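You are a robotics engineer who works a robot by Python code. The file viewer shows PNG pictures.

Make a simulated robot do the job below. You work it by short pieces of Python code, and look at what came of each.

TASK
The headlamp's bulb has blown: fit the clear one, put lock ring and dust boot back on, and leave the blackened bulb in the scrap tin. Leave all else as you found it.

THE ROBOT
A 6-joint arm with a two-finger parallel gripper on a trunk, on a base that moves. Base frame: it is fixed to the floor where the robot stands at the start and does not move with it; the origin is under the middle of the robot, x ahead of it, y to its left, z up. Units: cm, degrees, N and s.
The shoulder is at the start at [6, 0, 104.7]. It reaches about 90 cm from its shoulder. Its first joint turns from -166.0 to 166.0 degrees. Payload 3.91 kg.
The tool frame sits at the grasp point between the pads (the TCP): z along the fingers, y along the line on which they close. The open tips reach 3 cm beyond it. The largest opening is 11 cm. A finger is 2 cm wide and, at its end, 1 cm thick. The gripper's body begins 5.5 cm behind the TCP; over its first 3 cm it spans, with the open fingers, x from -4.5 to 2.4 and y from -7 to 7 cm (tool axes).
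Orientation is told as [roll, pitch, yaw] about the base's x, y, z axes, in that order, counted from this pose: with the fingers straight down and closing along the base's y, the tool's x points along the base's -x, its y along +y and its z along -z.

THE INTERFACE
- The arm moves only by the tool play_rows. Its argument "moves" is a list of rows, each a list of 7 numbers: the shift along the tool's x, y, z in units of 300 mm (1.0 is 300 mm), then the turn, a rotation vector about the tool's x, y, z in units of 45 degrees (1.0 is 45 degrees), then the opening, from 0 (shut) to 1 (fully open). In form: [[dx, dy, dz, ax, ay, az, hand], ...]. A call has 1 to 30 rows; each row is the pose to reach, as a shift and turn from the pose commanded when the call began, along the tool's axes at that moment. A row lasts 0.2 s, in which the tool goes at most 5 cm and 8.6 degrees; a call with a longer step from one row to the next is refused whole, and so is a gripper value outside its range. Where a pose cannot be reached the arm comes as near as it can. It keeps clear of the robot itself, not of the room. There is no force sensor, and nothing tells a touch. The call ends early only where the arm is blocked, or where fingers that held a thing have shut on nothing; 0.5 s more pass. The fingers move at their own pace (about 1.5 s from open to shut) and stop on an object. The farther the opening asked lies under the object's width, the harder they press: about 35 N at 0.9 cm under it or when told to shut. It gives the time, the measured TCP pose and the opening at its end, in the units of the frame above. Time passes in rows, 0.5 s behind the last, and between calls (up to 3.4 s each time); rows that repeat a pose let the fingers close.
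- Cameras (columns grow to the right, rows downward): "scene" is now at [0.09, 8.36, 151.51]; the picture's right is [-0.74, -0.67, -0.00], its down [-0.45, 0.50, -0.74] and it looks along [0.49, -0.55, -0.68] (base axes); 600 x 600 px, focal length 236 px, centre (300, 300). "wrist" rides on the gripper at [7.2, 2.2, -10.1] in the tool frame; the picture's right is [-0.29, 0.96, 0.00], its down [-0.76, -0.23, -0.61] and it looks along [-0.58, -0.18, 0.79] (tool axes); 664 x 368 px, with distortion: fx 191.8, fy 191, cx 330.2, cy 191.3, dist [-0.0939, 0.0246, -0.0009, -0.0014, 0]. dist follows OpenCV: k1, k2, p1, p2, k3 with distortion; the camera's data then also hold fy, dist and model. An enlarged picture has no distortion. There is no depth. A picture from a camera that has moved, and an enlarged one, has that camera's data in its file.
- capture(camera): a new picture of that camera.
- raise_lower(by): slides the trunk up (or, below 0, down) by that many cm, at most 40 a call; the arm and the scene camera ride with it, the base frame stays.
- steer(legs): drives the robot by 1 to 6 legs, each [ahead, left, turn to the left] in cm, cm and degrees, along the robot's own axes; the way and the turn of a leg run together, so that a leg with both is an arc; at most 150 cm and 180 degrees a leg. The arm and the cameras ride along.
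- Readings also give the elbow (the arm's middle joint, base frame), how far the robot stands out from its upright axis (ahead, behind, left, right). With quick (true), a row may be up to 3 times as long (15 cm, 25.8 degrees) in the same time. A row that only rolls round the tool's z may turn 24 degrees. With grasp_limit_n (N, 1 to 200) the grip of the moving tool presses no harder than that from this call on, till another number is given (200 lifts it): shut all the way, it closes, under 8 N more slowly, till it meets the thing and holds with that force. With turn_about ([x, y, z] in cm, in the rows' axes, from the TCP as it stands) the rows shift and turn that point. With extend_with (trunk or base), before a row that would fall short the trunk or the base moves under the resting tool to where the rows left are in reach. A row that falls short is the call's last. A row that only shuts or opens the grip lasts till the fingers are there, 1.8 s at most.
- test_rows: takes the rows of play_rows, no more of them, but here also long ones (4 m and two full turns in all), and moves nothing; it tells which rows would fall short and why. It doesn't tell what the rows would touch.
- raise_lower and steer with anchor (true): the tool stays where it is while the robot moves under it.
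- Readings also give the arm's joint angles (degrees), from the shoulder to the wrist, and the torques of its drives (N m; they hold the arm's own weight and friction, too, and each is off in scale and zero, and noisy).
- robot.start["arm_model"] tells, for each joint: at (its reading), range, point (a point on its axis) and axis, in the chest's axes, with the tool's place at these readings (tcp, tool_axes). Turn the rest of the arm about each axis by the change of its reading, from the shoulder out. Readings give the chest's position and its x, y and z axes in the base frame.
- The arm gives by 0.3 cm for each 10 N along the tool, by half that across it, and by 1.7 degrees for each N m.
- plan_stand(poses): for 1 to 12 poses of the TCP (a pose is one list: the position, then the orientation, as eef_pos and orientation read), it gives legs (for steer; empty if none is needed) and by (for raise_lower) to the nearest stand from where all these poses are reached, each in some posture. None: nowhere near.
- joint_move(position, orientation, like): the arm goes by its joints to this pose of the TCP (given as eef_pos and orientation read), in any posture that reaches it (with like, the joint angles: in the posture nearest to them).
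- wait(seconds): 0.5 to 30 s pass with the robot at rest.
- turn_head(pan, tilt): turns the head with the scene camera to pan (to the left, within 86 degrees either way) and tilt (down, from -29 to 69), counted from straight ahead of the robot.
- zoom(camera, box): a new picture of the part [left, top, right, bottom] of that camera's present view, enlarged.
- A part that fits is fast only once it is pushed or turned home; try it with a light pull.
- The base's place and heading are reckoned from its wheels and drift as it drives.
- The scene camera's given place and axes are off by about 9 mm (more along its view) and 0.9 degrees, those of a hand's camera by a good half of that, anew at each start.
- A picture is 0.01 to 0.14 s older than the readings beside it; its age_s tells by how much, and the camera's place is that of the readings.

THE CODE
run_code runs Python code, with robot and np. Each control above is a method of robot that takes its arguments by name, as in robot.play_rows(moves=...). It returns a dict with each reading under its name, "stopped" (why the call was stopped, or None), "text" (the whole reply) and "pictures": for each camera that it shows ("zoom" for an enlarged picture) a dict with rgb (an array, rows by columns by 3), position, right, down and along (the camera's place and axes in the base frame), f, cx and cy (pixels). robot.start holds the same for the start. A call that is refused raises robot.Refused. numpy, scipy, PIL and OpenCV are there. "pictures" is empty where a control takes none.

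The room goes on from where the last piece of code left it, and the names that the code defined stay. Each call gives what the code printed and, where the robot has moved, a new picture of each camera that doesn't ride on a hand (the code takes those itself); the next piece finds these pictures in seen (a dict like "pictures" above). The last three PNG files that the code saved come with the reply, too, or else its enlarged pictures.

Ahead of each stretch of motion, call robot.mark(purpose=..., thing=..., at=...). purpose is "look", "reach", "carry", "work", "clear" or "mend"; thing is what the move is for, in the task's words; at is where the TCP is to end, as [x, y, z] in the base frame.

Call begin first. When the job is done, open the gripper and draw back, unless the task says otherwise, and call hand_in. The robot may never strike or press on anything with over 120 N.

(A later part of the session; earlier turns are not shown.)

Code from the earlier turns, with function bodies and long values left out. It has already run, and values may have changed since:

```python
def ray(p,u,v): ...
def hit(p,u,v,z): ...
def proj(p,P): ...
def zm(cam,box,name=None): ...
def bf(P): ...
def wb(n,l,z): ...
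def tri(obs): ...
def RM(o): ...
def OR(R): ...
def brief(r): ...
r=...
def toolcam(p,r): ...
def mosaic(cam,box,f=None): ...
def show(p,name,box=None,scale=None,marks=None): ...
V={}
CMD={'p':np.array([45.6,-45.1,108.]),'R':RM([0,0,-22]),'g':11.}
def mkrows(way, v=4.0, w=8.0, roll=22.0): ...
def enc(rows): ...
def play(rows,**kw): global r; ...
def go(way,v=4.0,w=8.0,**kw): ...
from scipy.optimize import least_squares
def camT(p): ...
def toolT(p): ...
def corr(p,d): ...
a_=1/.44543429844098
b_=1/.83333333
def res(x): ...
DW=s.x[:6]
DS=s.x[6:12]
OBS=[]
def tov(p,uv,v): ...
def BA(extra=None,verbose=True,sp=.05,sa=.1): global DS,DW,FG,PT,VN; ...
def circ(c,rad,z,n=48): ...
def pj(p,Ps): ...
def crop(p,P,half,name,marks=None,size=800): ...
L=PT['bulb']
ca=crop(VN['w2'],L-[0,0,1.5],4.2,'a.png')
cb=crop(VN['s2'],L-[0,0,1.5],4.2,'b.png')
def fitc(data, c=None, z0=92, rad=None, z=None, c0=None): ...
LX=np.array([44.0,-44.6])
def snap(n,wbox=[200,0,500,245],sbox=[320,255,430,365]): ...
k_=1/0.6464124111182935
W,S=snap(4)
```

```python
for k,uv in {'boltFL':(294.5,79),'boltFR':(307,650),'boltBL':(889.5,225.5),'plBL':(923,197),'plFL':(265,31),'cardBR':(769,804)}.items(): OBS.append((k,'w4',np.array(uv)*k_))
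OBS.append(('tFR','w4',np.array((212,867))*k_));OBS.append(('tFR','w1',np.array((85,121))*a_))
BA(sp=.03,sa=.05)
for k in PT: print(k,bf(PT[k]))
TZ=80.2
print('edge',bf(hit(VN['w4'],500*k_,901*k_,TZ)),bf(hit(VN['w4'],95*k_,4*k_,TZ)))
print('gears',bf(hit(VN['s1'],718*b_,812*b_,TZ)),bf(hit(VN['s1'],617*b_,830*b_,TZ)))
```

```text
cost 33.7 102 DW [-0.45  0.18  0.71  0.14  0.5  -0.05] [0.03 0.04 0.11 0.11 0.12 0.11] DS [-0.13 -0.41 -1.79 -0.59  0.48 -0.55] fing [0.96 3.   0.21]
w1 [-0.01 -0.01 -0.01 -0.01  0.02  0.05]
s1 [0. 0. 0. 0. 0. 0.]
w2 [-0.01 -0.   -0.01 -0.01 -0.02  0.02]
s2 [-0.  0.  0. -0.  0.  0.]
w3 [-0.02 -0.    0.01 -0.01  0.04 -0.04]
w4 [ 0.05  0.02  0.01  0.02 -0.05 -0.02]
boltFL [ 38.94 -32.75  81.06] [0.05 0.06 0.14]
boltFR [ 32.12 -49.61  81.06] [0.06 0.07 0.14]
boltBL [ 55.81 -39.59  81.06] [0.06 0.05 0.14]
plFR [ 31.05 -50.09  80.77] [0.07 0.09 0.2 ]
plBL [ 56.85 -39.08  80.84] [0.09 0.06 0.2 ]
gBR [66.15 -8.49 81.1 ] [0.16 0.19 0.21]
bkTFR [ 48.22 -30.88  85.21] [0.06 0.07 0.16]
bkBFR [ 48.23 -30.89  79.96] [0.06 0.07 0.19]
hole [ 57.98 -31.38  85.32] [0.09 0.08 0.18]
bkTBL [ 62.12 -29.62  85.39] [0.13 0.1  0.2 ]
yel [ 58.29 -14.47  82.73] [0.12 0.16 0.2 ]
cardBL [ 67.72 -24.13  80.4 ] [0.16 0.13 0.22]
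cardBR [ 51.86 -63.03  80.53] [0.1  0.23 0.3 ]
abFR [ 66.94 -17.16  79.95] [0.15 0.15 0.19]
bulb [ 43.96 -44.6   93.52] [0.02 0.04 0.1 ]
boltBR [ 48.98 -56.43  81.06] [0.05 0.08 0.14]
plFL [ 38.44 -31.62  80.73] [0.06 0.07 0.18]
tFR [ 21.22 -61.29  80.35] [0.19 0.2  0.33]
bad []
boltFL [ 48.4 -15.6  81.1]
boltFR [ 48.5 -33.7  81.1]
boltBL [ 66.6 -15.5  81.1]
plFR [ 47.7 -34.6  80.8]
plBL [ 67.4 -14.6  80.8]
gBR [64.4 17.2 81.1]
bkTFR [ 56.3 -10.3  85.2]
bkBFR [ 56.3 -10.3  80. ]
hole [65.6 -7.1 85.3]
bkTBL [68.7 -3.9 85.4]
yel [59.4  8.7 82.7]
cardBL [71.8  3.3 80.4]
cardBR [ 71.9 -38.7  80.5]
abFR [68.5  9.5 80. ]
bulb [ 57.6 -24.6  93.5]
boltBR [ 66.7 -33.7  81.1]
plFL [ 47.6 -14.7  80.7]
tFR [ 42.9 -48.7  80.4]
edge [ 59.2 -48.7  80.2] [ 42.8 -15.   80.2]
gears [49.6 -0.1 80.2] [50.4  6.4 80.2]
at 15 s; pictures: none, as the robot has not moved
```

```python
from scipy.interpolate import PchipInterpolator
def curve(pts,yaws=None,grips=None,v=4.0,w=8.0):
    # smooth path through points from CMD, upright tool, yaw (unwrapped) linear along the path
    P=np.vstack([CMD['p'],pts]);s=np.r_[0,np.cumsum(np.linalg.norm(np.diff(P,axis=0),axis=1))];f=PchipInterpolator(s,P)
    ss=np.linspace(0,s[-1],400);Q=f(ss);al=np.r_[0,np.cumsum(np.linalg.norm(np.diff(Q,axis=0),axis=1))]
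    y0,y1=yaws if yaws else (OR(CMD['R'])[2],)*2
    n=int(np.ceil(max(al[-1]/v,abs(y1-y0)/w)));rows=[]
    G=[CMD['g']]+list(grips) if grips else [CMD['g']]*len(s)
    for i in range(1,n+1):
        u=np.interp(al[-1]*i/n,al,ss);rows.append((f(u),RM([0,0,y0+(y1-y0)*i/n]),float(np.interp(u,s,G))))
    return rows
def then(rows,way,v=4.,w=8.):
    sv=dict(CMD);CMD.update(p=rows[-1][0],R=rows[-1][1],g=rows[-1][2]);o=rows+mkrows(way,v,w);CMD.update(sv);return o
def thenc(rows,*a,**k):
    sv=dict(CMD);CMD.update(p=rows[-1][0],R=rows[-1][1],g=rows[-1][2]);o=rows+curve(*a,**k);CMD.update(sv);return o
BOOT=wb(61,-41.6,83.55)
robot.mark(purpose='carry',thing='dust boot',at=BOOT.round(2).tolist())
rows=curve([wb(59.5,-35,99.3),wb(61,-41.6,93),wb(61,-41.6,85)],(-85,-140),v=3.5)
rows=then(rows,[(BOOT,None,None,.5)])
play(rows)
W,S=snap(5,[130,0,630,245],[350,270,460,380]);print(show(W,'a.png'),show(S,'b.png'))
```

```text
t 17.7 pos [40.7, -61.7, 83.55] ori [-0.2, -0.1, -140.0] grip 6.66 stopped None
  q [14.3, 65.6, 0.0, 52.2, -0.1, 62.2, 73.4] tau [-0.04, -23.88, -0.29, -6.12, 0.07, -0.08, -0.07] chest [13.12, -1.56, 104.7]
  cmd [ 40.7  -61.61  83.55] [   0.    0. -140.] err [ 0.   -0.09  0.  ]
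tool by cam [ 40.55 -61.7   83.5 ] [-1.8000e-01 -5.0000e-02 -1.4003e+02]
([0, 0, 3143, 1560], 0.44543429844098) ([0, 0, 660, 660], 1.5151515151515151)
at 18 s; pictures: scene, a.png, b.png
```

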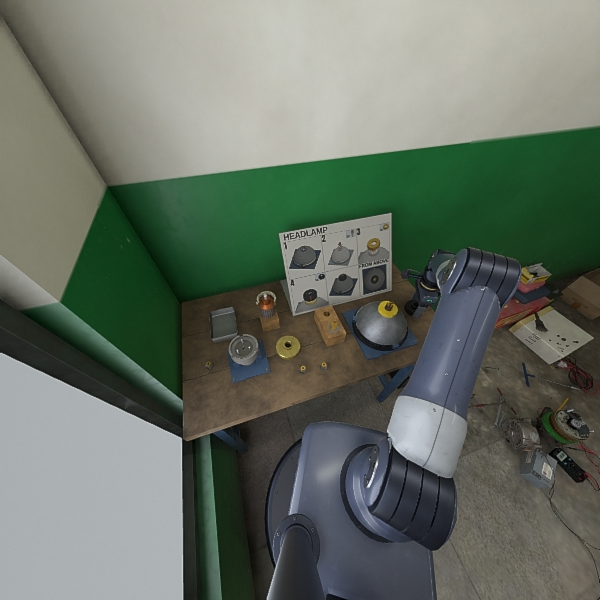

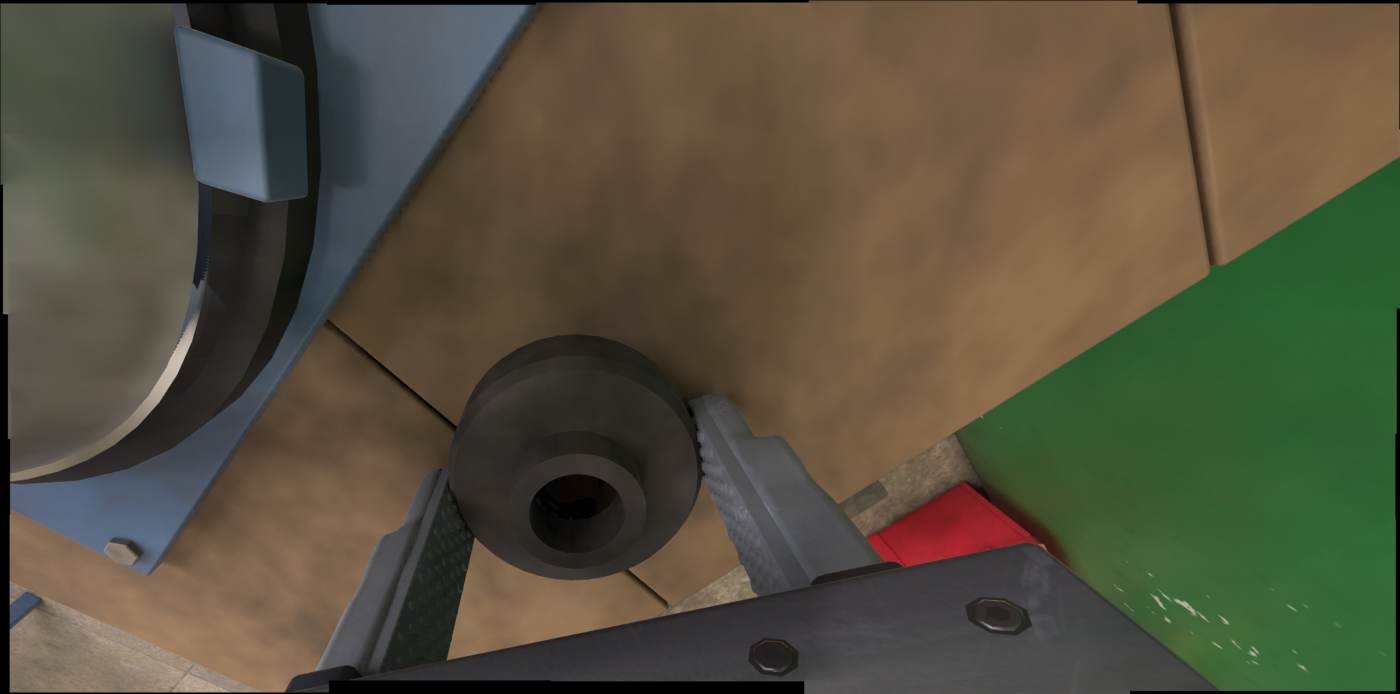

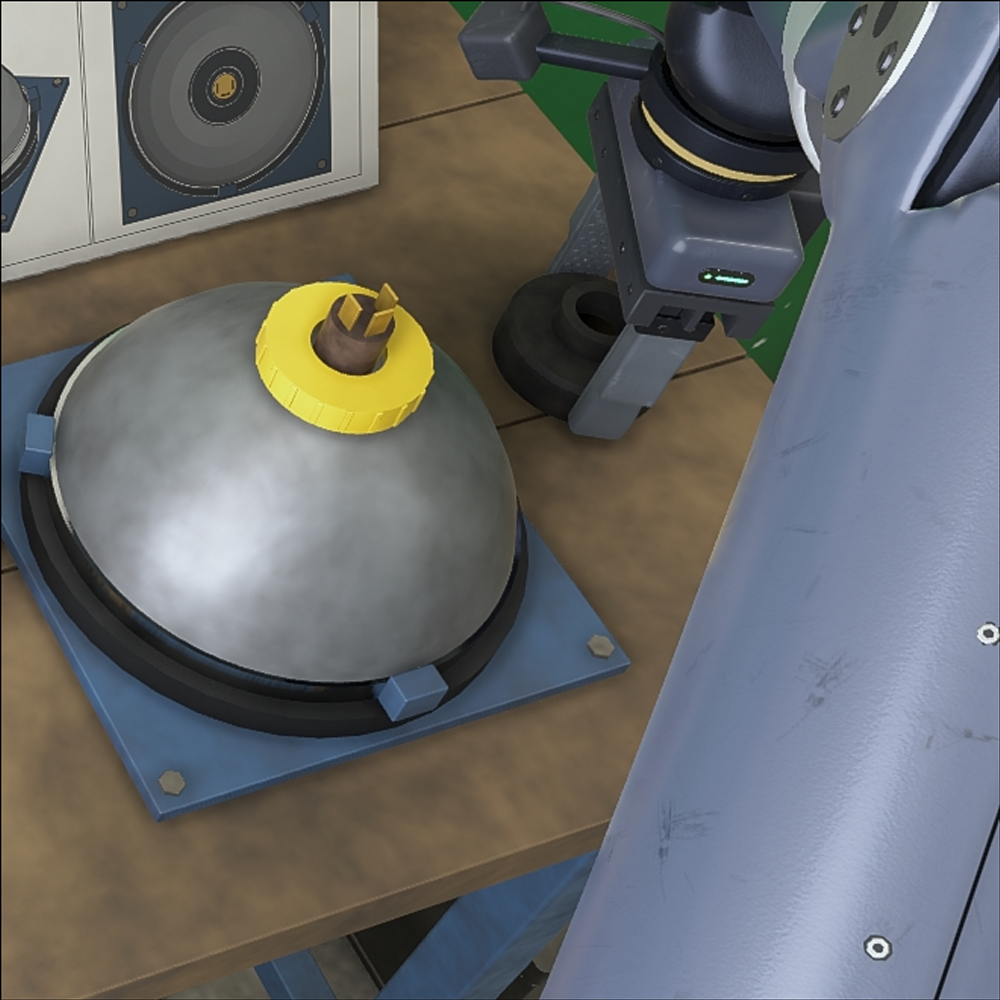

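```python
OBS+=[('boltFR','w5',np.array((120.5,551))*a_),('seamR','w5',np.array((668,604))*a_),('seamR','w4',np.array((499,900))*k_),('seamR','w2',np.array((534,614))*a_),('seamR','w1',np.array((263,385))*a_),('seamR','s1',np.array((1261,521.5))*b_)]
BA(sp=.03,sa=.05)
L=PT['bulb'];S=corr(V['s5'],DS)
cb=crop(S,L-[0,0,1.5],4.2,'b.png');ca=crop(VN['w4'],L-[0,0,2.5],4.2,'a.png')
```

```text
cost 42.5 111 DW [-0.45  0.19  0.74  0.17  0.54 -0.09] [0.03 0.04 0.1  0.1  0.11 0.1 ] DS [-0.04 -0.32 -1.83 -0.56  0.39 -0.61] fing [0.96 3.   0.18]
w1 [-0.01 -0.01 -0.02 -0.    0.    0.06]
s1 [ 0. -0.  0.  0.  0.  0.]
w2 [-0.01  0.01 -0.   -0.02 -0.01  0.  ]
s2 [-0.  0.  0. -0.  0. -0.]
w3 [-0.01  0.    0.   -0.    0.04 -0.04]
w4 [ 0.05  0.02 -0.    0.03 -0.06 -0.04]
w5 [-0.01 -0.02  0.02  0.01  0.01  0.03]
boltFL [ 38.93 -32.75  81.  ] [0.04 0.05 0.1 ]
boltFR [ 32.14 -49.62  81.  ] [0.04 0.04 0.1 ]
boltBL [ 55.83 -39.58  81.  ] [0.04 0.05 0.1 ]
plFR [ 31.07 -50.1   80.73] [0.06 0.07 0.17]
plBL [ 56.87 -39.07  80.79] [0.08 0.05 0.17]
gBR [66.13 -8.44 81.06] [0.14 0.14 0.17]
bkTFR [ 48.22 -30.87  85.17] [0.05 0.06 0.13]
bkBFR [ 48.22 -30.87  79.92] [0.06 0.06 0.15]
hole [ 57.99 -31.36  85.28] [0.08 0.07 0.15]
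bkTBL [ 62.12 -29.59  85.34] [0.11 0.08 0.17]
yel [ 58.27 -14.44  82.69] [0.11 0.12 0.16]
cardBL [ 67.72 -24.09  80.35] [0.14 0.1  0.19]
cardBR [ 51.87 -62.96  80.56] [0.09 0.21 0.28]
abFR [ 66.93 -17.12  79.91] [0.12 0.11 0.15]
bulb [ 43.97 -44.6   93.5 ] [0.02 0.04 0.09]
boltBR [ 49.   -56.44  81.  ] [0.04 0.05 0.1 ]
plFL [ 38.43 -31.62  80.69] [0.05 0.06 0.15]
tFR [ 21.25 -61.31  80.3 ] [0.18 0.18 0.3 ]
seamR [ 36.17 -67.6   79.9 ] [0.08 0.08 0.13]
bad [('seamR', 'w2', array([-2.8,  3.5]))]
at 18 s; pictures: b.png, a.png
```

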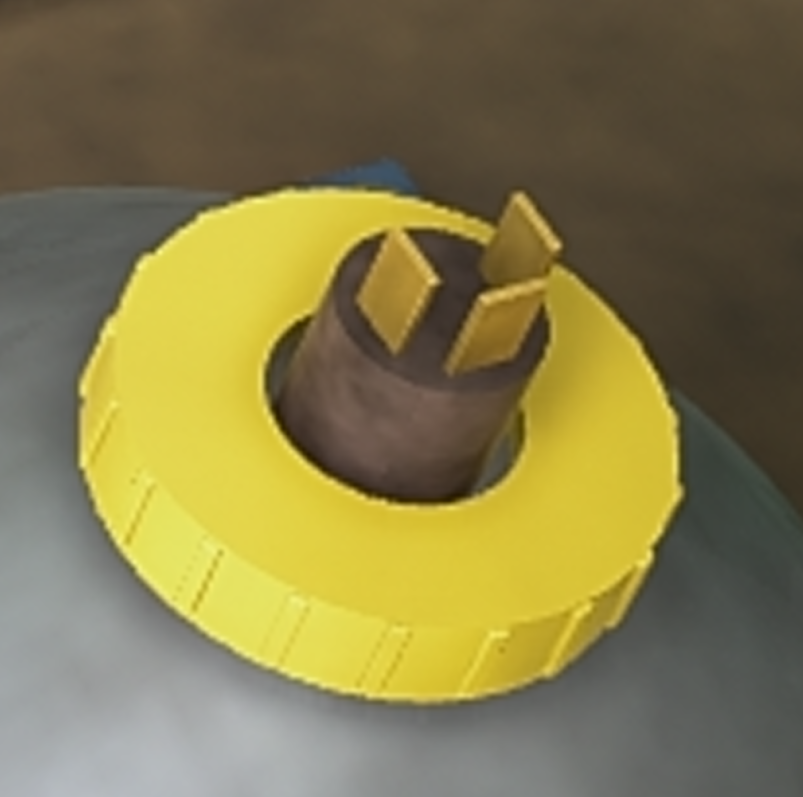

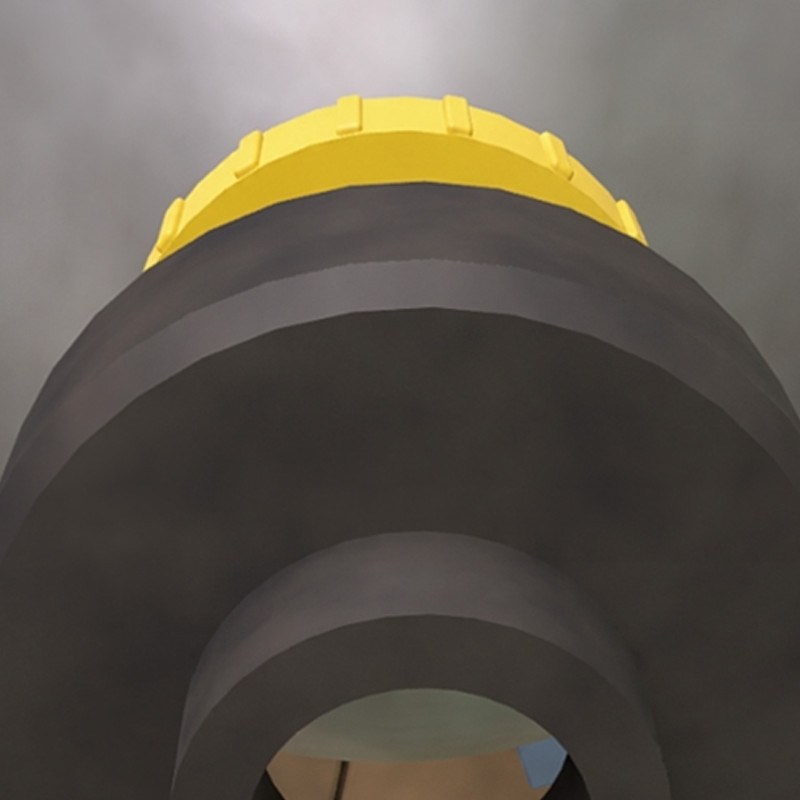

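```python
TZ=79.95
fitc([(ca,[(403,132),(300,146),(510,148)]),(cb,[(117,360),(450,628),(320,187),(680,470),(250,572)])],c=L)
fitc([(ca,[(403,97),(295,113),(510,115)]),(cb,[(420,702),(230,646),(81,450)])],c=L)
fitc([(cb,[(265,385),(420,504),(525,430),(310,319)])],c=L)
robot.mark(purpose='clear',thing='dust boot',at=wb(61,-41.6,90).round(2).tolist())
go([(None,None,7.8),(wb(61,-41.6,88),None,None,2.3)])
BOOTCMD=(BOOT.copy(),-140)
robot.mark(purpose='reach',thing='lock ring',at=[44.08,-44.52,93.8])
LC=np.array([44.1,-44.52])
play(curve([wb(61,-41.6,93),wb(59.5,-35,98.7),[*LC,99]],(-140,-215),v=4))
W,S=snap(6,[130,0,630,245]);print(show(W,'a.png'),show(S,'b.png'))
```

```text
c [ 43.971 -44.602] z 91.87 r 2.904 rms 0.037
c [ 43.971 -44.602] z 90.58 r 2.905 rms 0.017
c [ 43.971 -44.602] z 91.87 r 1.322 rms 0.02
t 19.0 pos [40.69, -61.66, 87.92] ori [-0.2, -0.1, -140.0] grip 7.73 stopped None
  q [14.3, 61.6, 0.0, 51.8, -0.1, 66.7, 73.5] tau [-0.32, -22.57, -0.34, -6.87, 0.04, 0.04, -0.01] chest [13.11, -1.56, 104.7]
  cmd [ 40.7  -61.61  88.  ] [   0.    0. -140.] err [-0.01 -0.05 -0.08]
t 21.4 pos [44.07, -44.5, 99.03] ori [-0.1, 0.1, 145.1] grip 7.73 stopped None
  q [2.2, 33.7, 0.0, 81.6, 0.1, 64.4, 160.5] tau [0.4, -15.6, -0.23, -6.75, 0.12, -0.01, -0.08] chest [13.13, -1.54, 104.64]
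  cmd [ 44.1  -44.52  99.  ] [  0.   0. 145.] err [-0.03  0.02  0.03]
tool by cam [ 44.02 -44.46  99.02] [-3.0000e-02  2.2000e-01  1.4507e+02]
([0, 0, 3143, 1560], 0.44543429844098) ([0, 0, 660, 660], 1.5151515151515151)
at 21 s; pictures: scene, a.png, b.png
```

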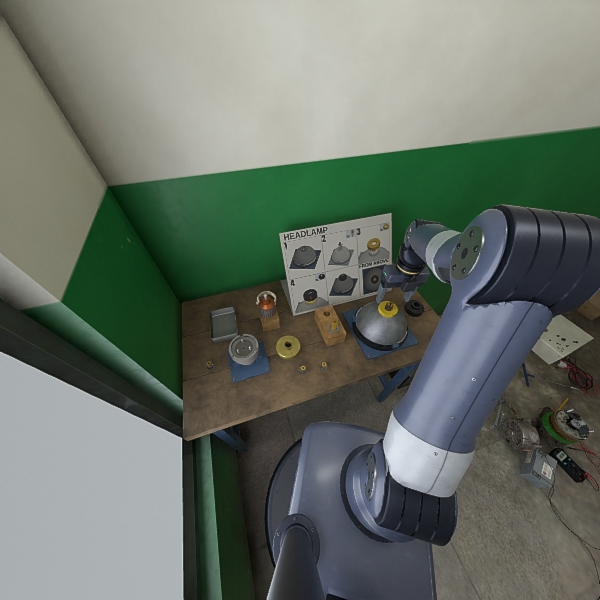

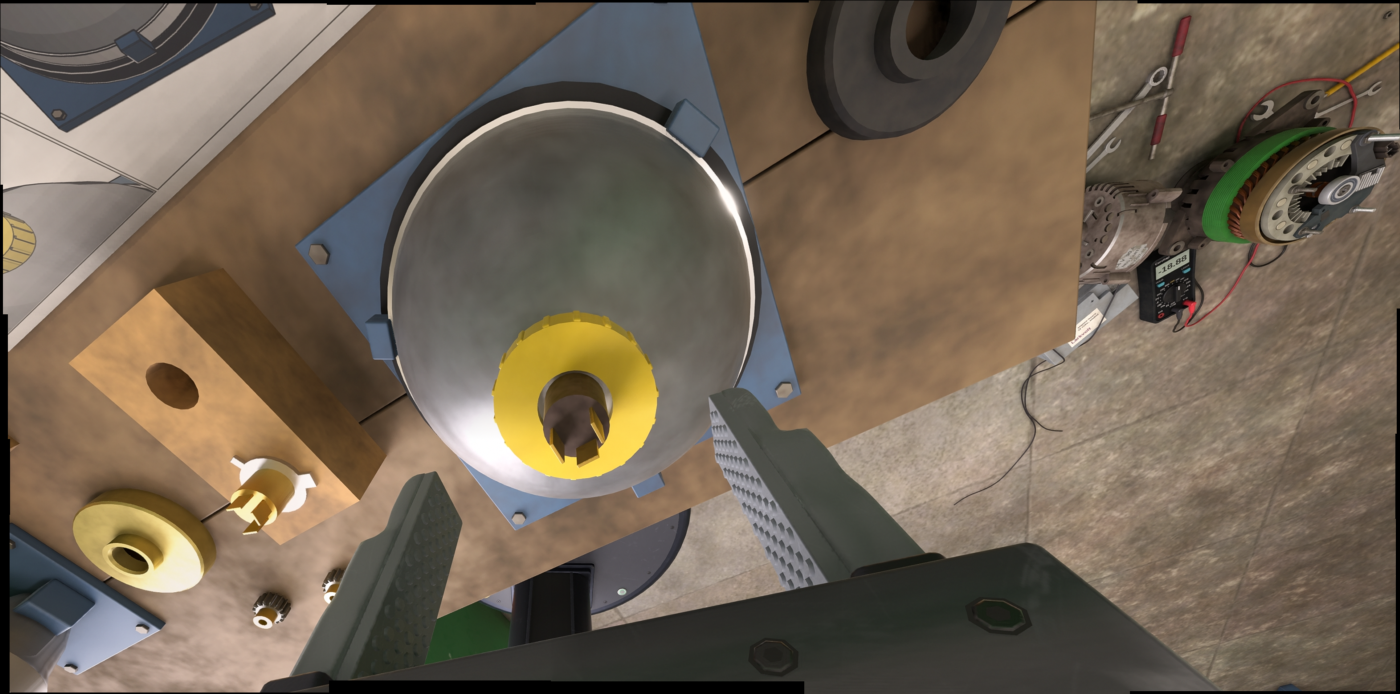

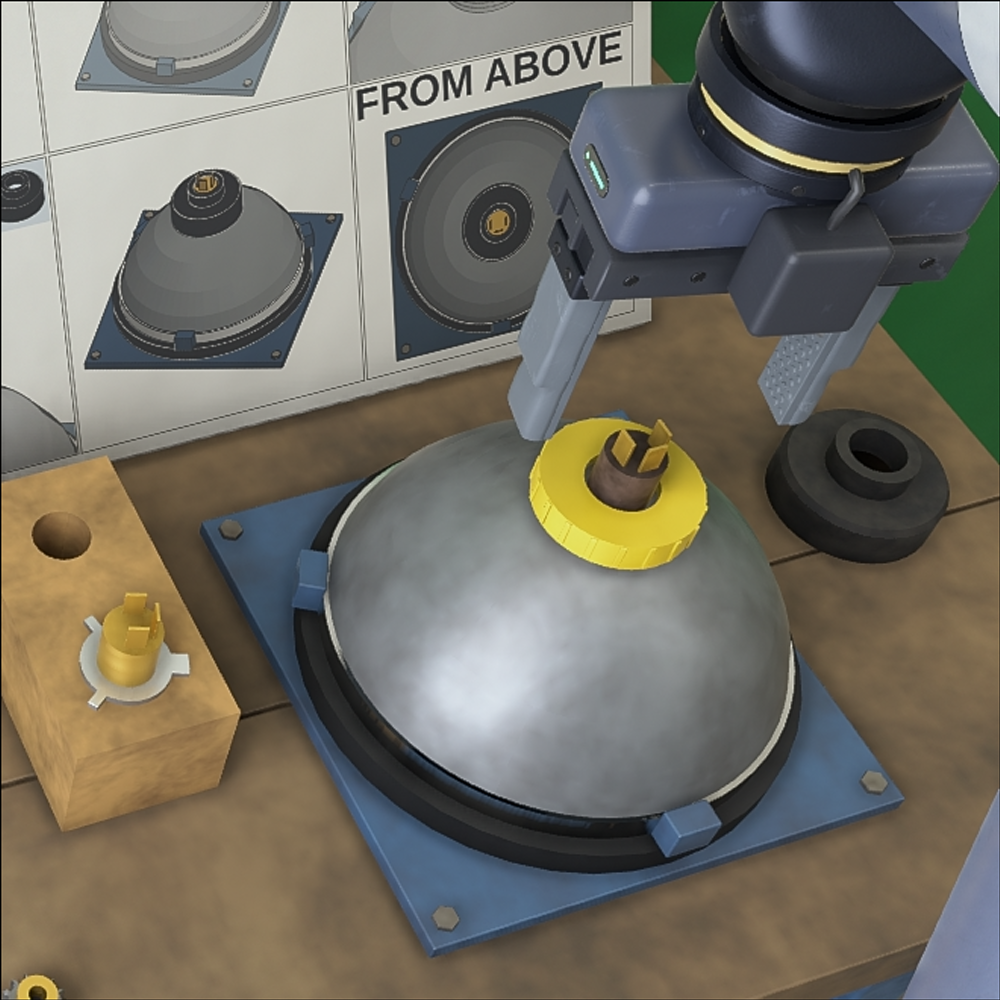

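```python
for k,uv in {'boltFL':(518.5,519),'boltFR':(784.5,390.5),'boltBL':(318.5,254),'plBL':(296,246),'plFR':(801,393),'bulb':(576,425),'hole':(172.5,385.5),'bkTBL':(69,364),'bkTFR':(359,500),'bkBFR':(385,458),'gBR':(141.5,629),'tFR':(1075,342)}.items(): OBS.append((k,'w6',np.array(uv)*a_))
BA(sp=.04,sa=.05)
L=PT['bulb']
ca=crop(VN['w6'],L-[0,0,1.5],3.6,'a.png',marks=[L,circ(L,2.9,91.87),circ(L,1.32,91.87),circ(L,1.1,L[2])])
```

```text
cost 688.4 135 DW [-0.43  0.19  0.77  0.21  0.46 -0.08] [0.03 0.04 0.08 0.09 0.09 0.1 ] DS [-0.09 -0.28 -1.6  -0.56  0.46 -0.68] fing [0.95 3.   0.17]
w1 [ 0.   -0.   -0.    0.02 -0.    0.19]
s1 [-0.   -0.01 -0.   -0.    0.01  0.01]
w2 [-0.    0.01 -0.   -0.03 -0.01  0.02]
s2 [ 0.    0.01  0.01  0.   -0.   -0.01]
w3 [-0.01  0.01  0.   -0.01  0.03 -0.03]
w4 [ 0.07  0.02  0.    0.02 -0.04 -0.01]
w5 [-0.01 -0.02  0.04  0.01  0.01  0.02]
w6 [-0.03 -0.01 -0.05 -0.01 -0.02 -0.12]
boltFL [ 38.94 -32.75  81.01] [0.04 0.04 0.09]
boltFR [ 32.15 -49.62  81.01] [0.04 0.04 0.09]
boltBL [ 55.82 -39.59  81.01] [0.04 0.04 0.09]
plFR [ 31.09 -50.11  80.74] [0.05 0.05 0.13]
plBL [ 56.9  -39.09  80.69] [0.05 0.04 0.12]
gBR [63.72 -9.83 82.56] [2.97 1.85 1.99]
bkTFR [ 48.21 -30.86  85.25] [0.05 0.05 0.11]
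bkBFR [ 48.21 -30.86  80.09] [0.05 0.05 0.13]
hole [ 58.06 -31.36  85.22] [0.07 0.07 0.11]
bkTBL [ 62.06 -29.59  85.38] [0.08 0.08 0.12]
yel [ 58.19 -14.48  82.77] [0.11 0.12 0.15]
cardBL [ 67.6  -24.1   80.44] [0.13 0.1  0.17]
cardBR [ 51.85 -62.89  80.63] [0.09 0.21 0.28]
abFR [ 66.78 -17.19  80.07] [0.12 0.11 0.13]
bulb [ 43.98 -44.61  93.48] [0.02 0.03 0.08]
boltBR [ 48.99 -56.43  81.01] [0.04 0.05 0.09]
plFL [ 38.45 -31.63  80.73] [0.05 0.05 0.15]
tFR [ 21.18 -61.43  80.18] [0.12 0.1  0.17]
seamR [ 36.19 -67.57  79.93] [0.08 0.09 0.13]
bad [('gBR', 'w1', array([ -0.2, -48.4])), ('gBR', 's1', array([39.8,  1.1])), ('bkBFR', 's1', array([-2.2, -3. ])), ('seamR', 'w2', array([-2.1,  4.1])), ('gBR', 'w6', array([-247.3, -147.3]))]
at 21 s; pictures: a.png
```

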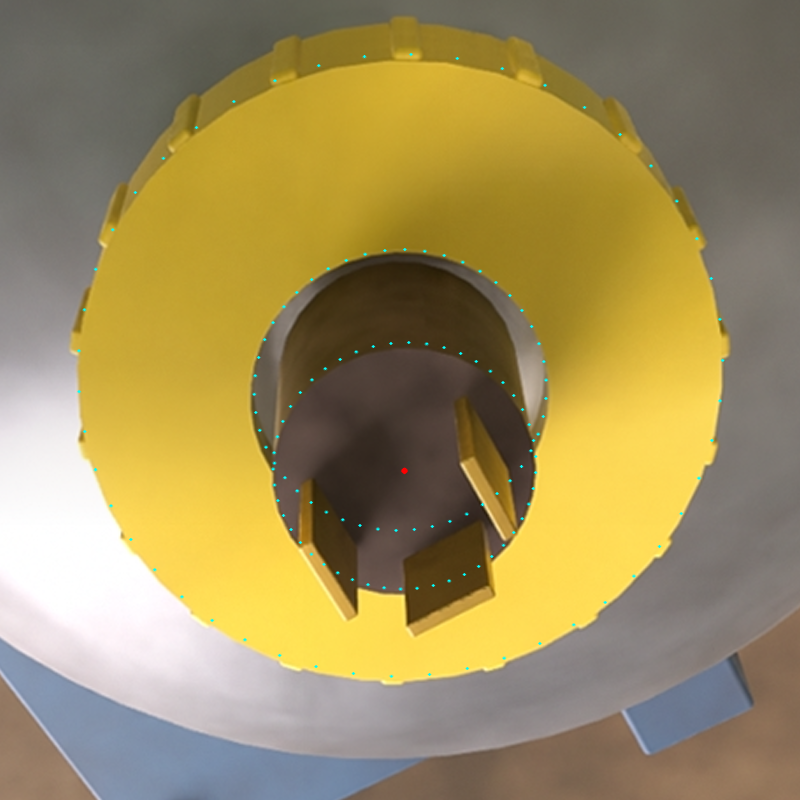

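```python
OBS[:]=[o for o in OBS if not(o[0]=='gBR' and o[1]=='w6') and not (o[0]=='seamR' and o[1]=='w2')]
BA(sp=.04,sa=.05,verbose=False);L=PT['bulb'];print(L)
LC=np.array([44.05,-44.6])
robot.mark(purpose='reach',thing='lock ring',at=[*LC.tolist(),93.8])
go([([*LC,95],None,7.0,2.5),([*LC,93.8],None,6.9),(None,None,0)])
W,S=snap(7)
crop(W,L-[0,0,1.5],4.5,'a.png',marks=[L,circ(L,2.9,91.9),circ(L,1.32,91.9)])
def spin(y0,y1,dz,step=15):
    n=int(np.ceil(abs(y1-y0)/step));return [(CMD['p']+[0,0,dz*i/n],RM([0,0,y0+(y1-y0)*i/n]),CMD['g']) for i in range(1,n+1)]
robot.mark(purpose='work',thing='lock ring',at=[*LC.tolist(),94.1])
play(spin(-215,-155,0.04,10))
W,S=snap(8)
crop(W,L-[0,0,1.5],4.5,'b.png',marks=[L,circ(L,2.9,91.9),circ(L,1.32,91.9)])
crop(S,L-[0,0,1.5],4.5,'c.png',marks=[L,circ(L,2.9,91.9),circ(L,2.9,90.6)])
```

```text
cost 49.2 131 DW [-0.43  0.2   0.81  0.27  0.48 -0.08] [0.03 0.04 0.08 0.09 0.09 0.1 ] DS [-0.07 -0.52 -1.68 -0.69  0.44 -0.56] fing [0.95 3.   0.14]
bad [('bkBFR', 'w6', array([ 1.7, -3.1]))]
[ 43.97754814 -44.6077324   93.47735137]
t 23.4 pos [43.94, -44.52, 93.88] ori [-0.4, -0.1, 145.1] grip 5.62 stopped None
  q [2.3, 38.6, 0.0, 84.2, 0.3, 57.4, 160.1] tau [-1.01, -17.25, -0.35, -7.33, 0.13, -0.33, 0.12] chest [13.11, -1.55, 104.64]
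  cmd [ 44.05 -44.6   93.8 ] [  0.   0. 145.] err [-0.11  0.08  0.08]
tool by cam [ 43.99 -44.59  93.81] [-2.6000e-01 -7.0000e-02  1.4511e+02]
t 25.0 pos [43.94, -44.54, 93.93] ori [-0.4, 0.0, -155.1] grip 5.62 stopped None
  q [2.3, 38.6, 0.0, 84.0, 0.2, 57.7, 100.3] tau [-0.42, -17.63, -0.36, -5.76, 0.29, -0.29, -0.02] chest [13.15, -1.58, 104.64]
  cmd [ 44.05 -44.6   93.84] [   0.    0. -155.] err [-0.11  0.06  0.09]
tool by cam [ 43.97 -44.62  93.83] [-4.1000e-01  5.0000e-02 -1.5501e+02]
at 25 s; pictures: scene, a.png, b.png, c.png
```

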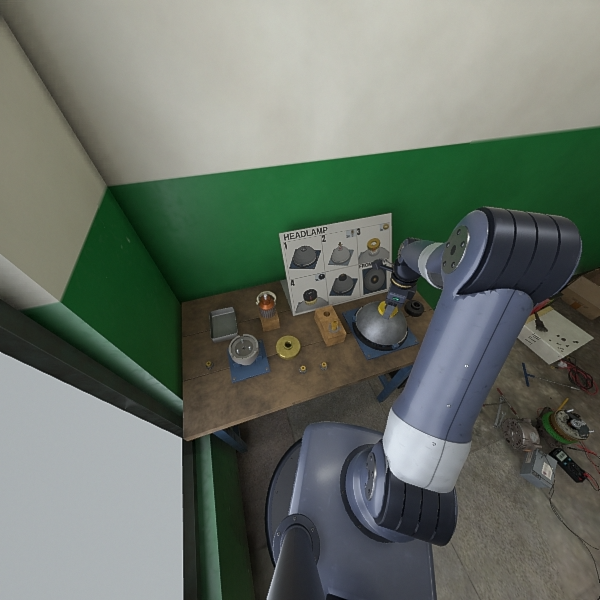

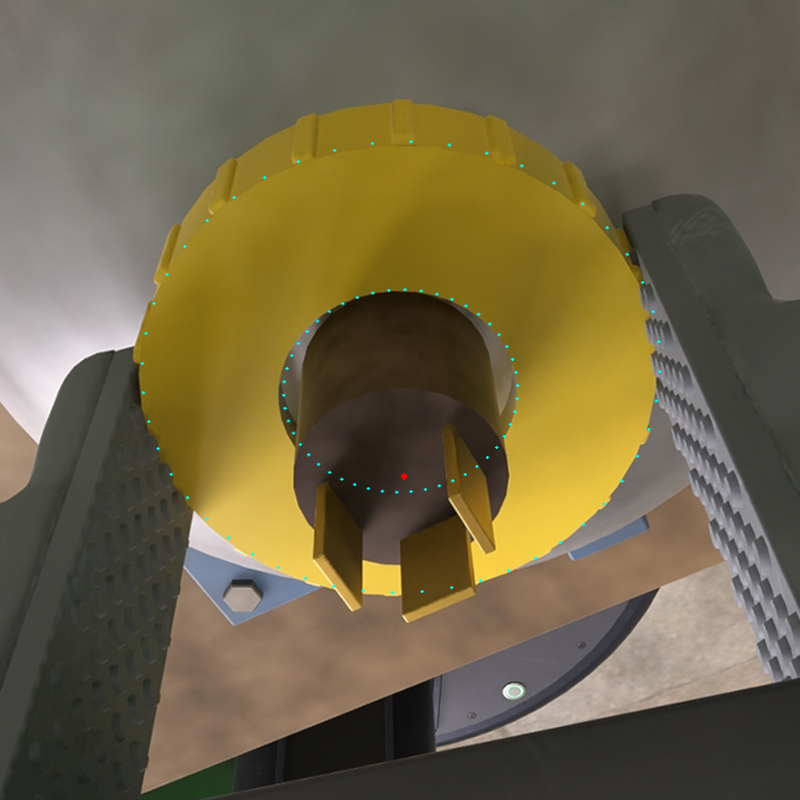

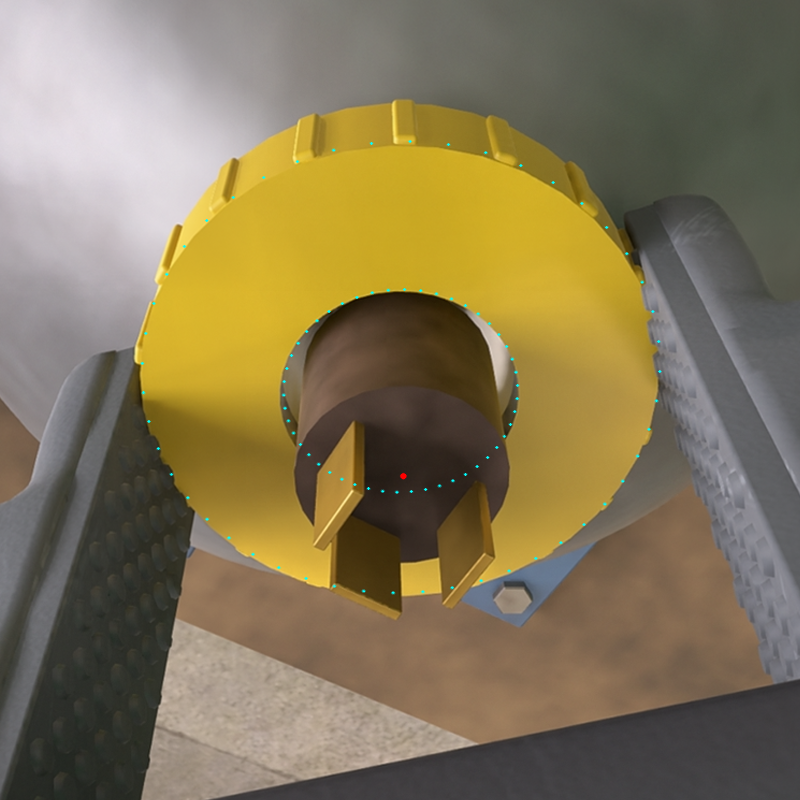

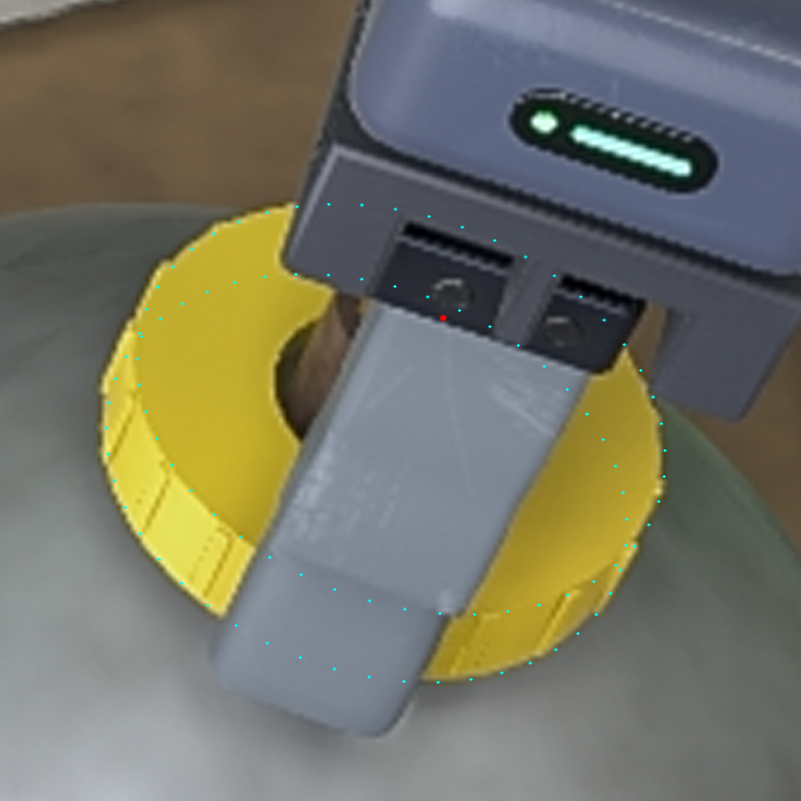

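```python
def spin(y0,y1,d,step=15):
    d=np.array([0,0,d]) if np.ndim(d)==0 else np.array(d)
    n=int(np.ceil(abs(y1-y0)/step));return [(CMD['p']+d*i/n,RM([0,0,y0+(y1-y0)*i/n]),CMD['g']) for i in range(1,n+1)]
play(spin(-155,-25,[-.03,-.05,0.2],8))
W,S=snap(9)
crop(W,L-[0,0,1.5],4.5,'b.png',marks=[L,circ(L,2.9,91.9),circ(L,1.32,91.9)])
crop(S,L-[0,0,1.5],4.5,'c.png',marks=[L,circ(L,2.9,91.9),circ(L,2.9,90.6)])
```

```text
t 28.7 pos [44.19, -44.59, 93.89] ori [-0.3, 0.1, -24.8] grip 5.62 stopped None
  q [2.1, 38.4, 0.0, 84.2, -0.3, 57.4, -29.3] tau [1.5, -17.08, -0.41, -6.34, -0.63, -0.05, 0.15] chest [13.16, -1.53, 104.64]
  cmd [ 44.02 -44.65  94.04] [  0.   0. -25.] err [ 0.17  0.06 -0.15]
tool by cam [ 43.94 -44.61  94.05] [ -0.32   0.18 -24.94]
at 29 s; pictures: scene, b.png, c.png
```

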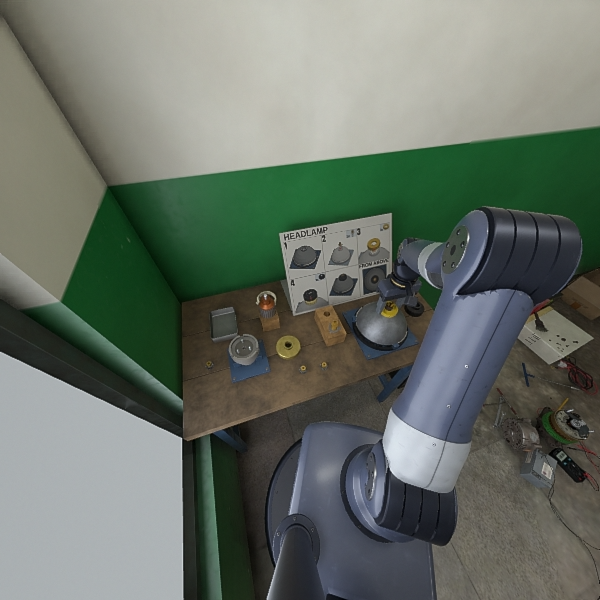

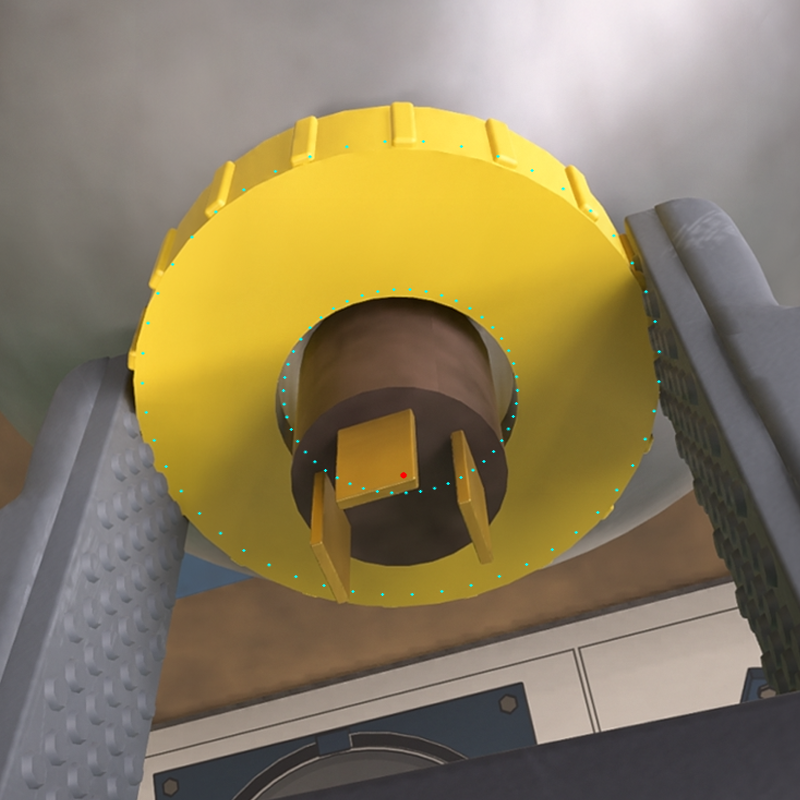

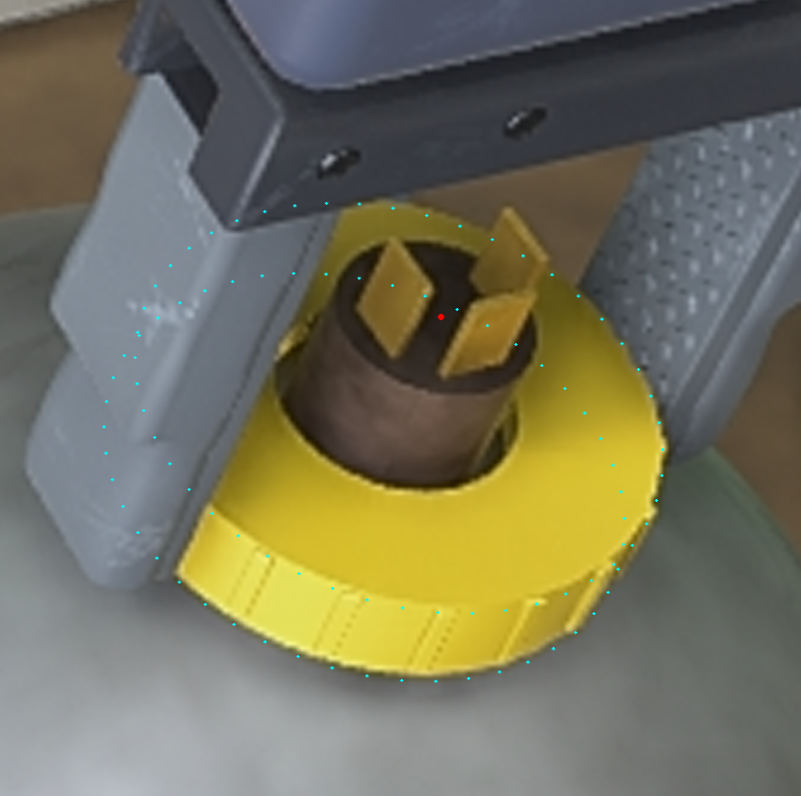

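```python
play(spin(-25,108,[.05,.05,0.3],10))
W,S=snap(10)
crop(W,L-[0,0,1.5],4.5,'b.png',marks=[L,circ(L,2.9,92.2),circ(L,1.32,92.2)])
crop(S,L-[0,0,1.5],4.5,'c.png',marks=[L,circ(L,2.9,92.2),circ(L,2.9,90.9)])
```

```text
t 31.8 pos [44.07, -44.57, 94.11] ori [-0.3, -0.1, 107.8] grip 5.63 stopped None
  q [2.4, 38.2, 0.0, 84.2, 0.4, 57.6, -162.8] tau [0.51, -21.35, -0.43, -9.17, -0.14, -0.71, -0.13] chest [13.16, -1.57, 104.64]
  cmd [ 44.07 -44.6   94.34] [  0.   0. 108.] err [ 0.    0.03 -0.23]
tool by cam [ 43.94 -44.61  94.06] [ -0.34  -0.11 107.92]
at 32 s; pictures: scene, b.png, c.png
```

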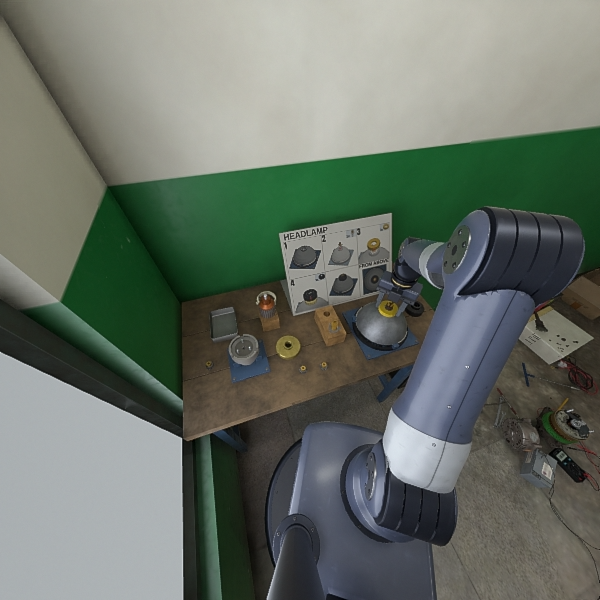

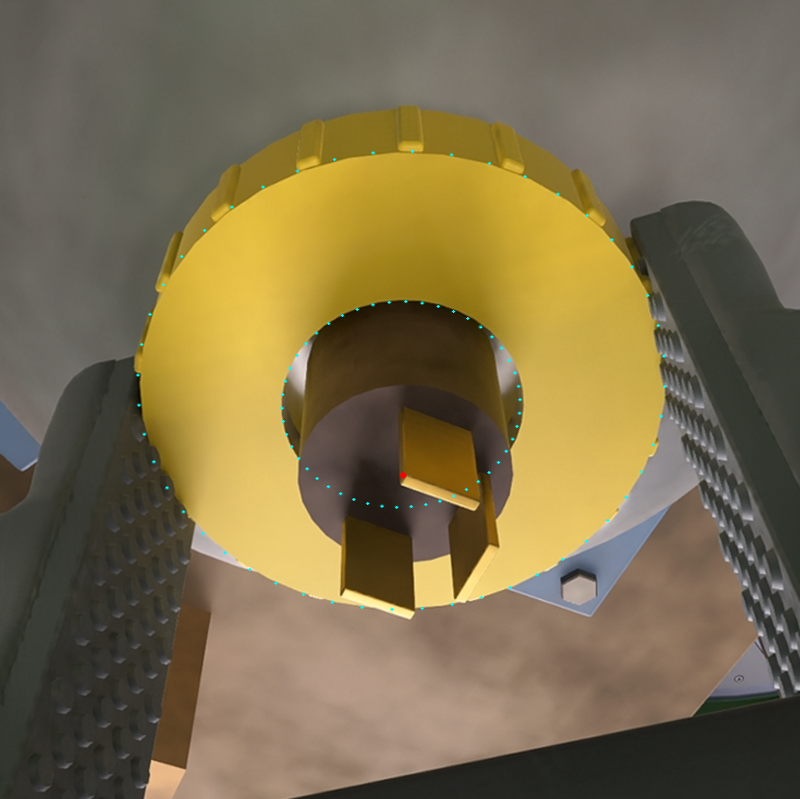

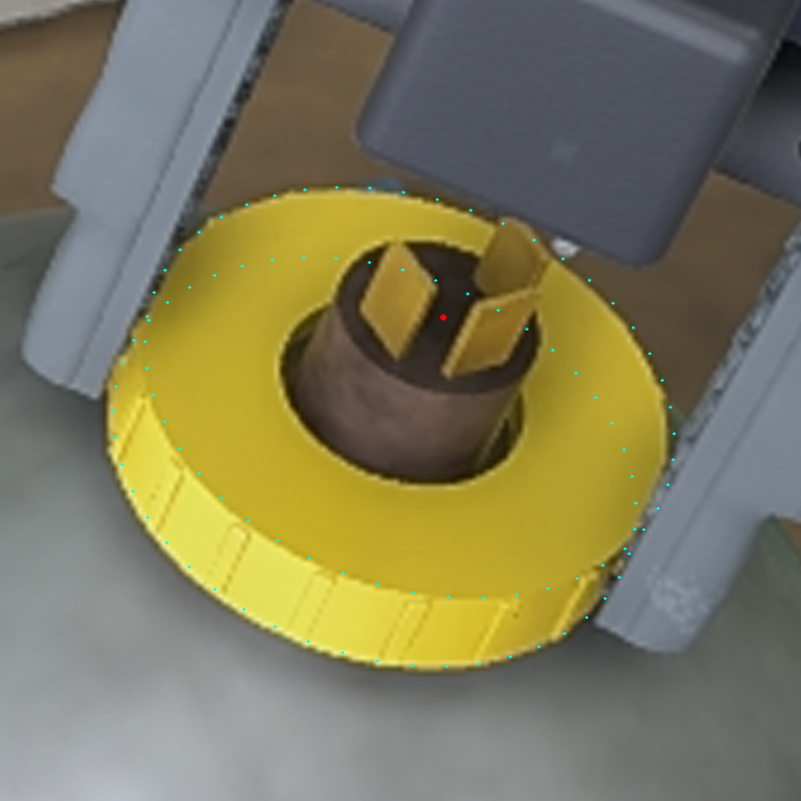

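```python
robot.mark(purpose='work',thing='lock ring',at=[*LC.tolist(),94.5])
LC=np.array([44.04,-44.62])
rows=mkrows([([*LC,94.08],None,None),(None,None,6.8)])
n=14
rows+=[(np.array([*LC,94.08]),RM([0,0,108-323*i/n]),6.8) for i in range(1,n+1)]
rows+=[(rows[-1][0],rows[-1][1],6.8),(rows[-1][0],rows[-1][1],0)]
play(rows)
yaw=-215
play(spin(yaw,yaw+60,0.05+0.25,12));yaw+=60
while r['joint torques'][1]<-19 and yaw<100:
    st_=min(90,108-yaw);play(spin(yaw,yaw+st_,0.3*st_/360,12));yaw+=st_
print(yaw)
W,S=snap(11)
crop(W,L-[0,0,1.5],4.5,'b.png',marks=[L,circ(L,2.9,92.2),circ(L,1.32,92.2)])
crop(S,L-[0,0,1.5],4.5,'c.png',marks=[L,circ(L,2.9,92.2),circ(L,2.9,90.9)])
```

```text
t 36.6 pos [44.08, -44.58, 94.12] ori [-0.1, 0.1, 144.8] grip 5.71 stopped None
  q [2.3, 38.2, 0.0, 84.2, 0.2, 57.5, 160.4] tau [-0.24, -15.85, -0.32, -5.16, 0.09, 0.07, -0.01] chest [13.13, -1.55, 104.65]
  cmd [ 44.04 -44.62  94.08] [  0.   0. 145.] err [0.04 0.04 0.04]
t 38.0 pos [44.12, -44.61, 94.1] ori [-0.1, 0.1, -154.7] grip 5.71 stopped None
  q [2.3, 38.2, 0.0, 84.0, 0.1, 57.9, 100.1] tau [0.71, -19.49, -0.29, -9.0, -0.42, -0.06, -0.04] chest [13.15, -1.54, 104.64]
  cmd [ 44.04 -44.62  94.38] [   0.    0. -155.] err [ 0.08  0.01 -0.28]
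t 39.9 pos [44.04, -44.57, 94.25] ori [-0.1, 0.1, -64.6] grip 5.71 stopped None
  q [2.2, 38.1, 0.0, 84.1, 0.0, 57.9, 10.2] tau [1.09, -19.48, -0.32, -7.83, -0.5, 0.01, -0.06] chest [13.17, -1.56, 104.64]
  cmd [ 44.04 -44.62  94.46] [  0.   0. -65.] err [ 0.    0.05 -0.2 ]
t 41.8 pos [43.97, -44.72, 94.67] ori [0.0, 0.3, 24.9] grip 5.71 stopped None
  q [2.2, 37.8, 0.0, 83.9, -0.2, 58.4, -79.4] tau [-0.08, -17.29, -0.35, -6.34, -0.07, 0.03, -0.06] chest [13.14, -1.56, 104.65]
  cmd [ 44.04 -44.62  94.53] [ 0.  0. 25.] err [-0.07 -0.1   0.14]
25
tool by cam [ 43.92 -44.64  94.54] [ 0.08  0.2  24.95]
at 42 s; pictures: scene, b.png, c.png
```

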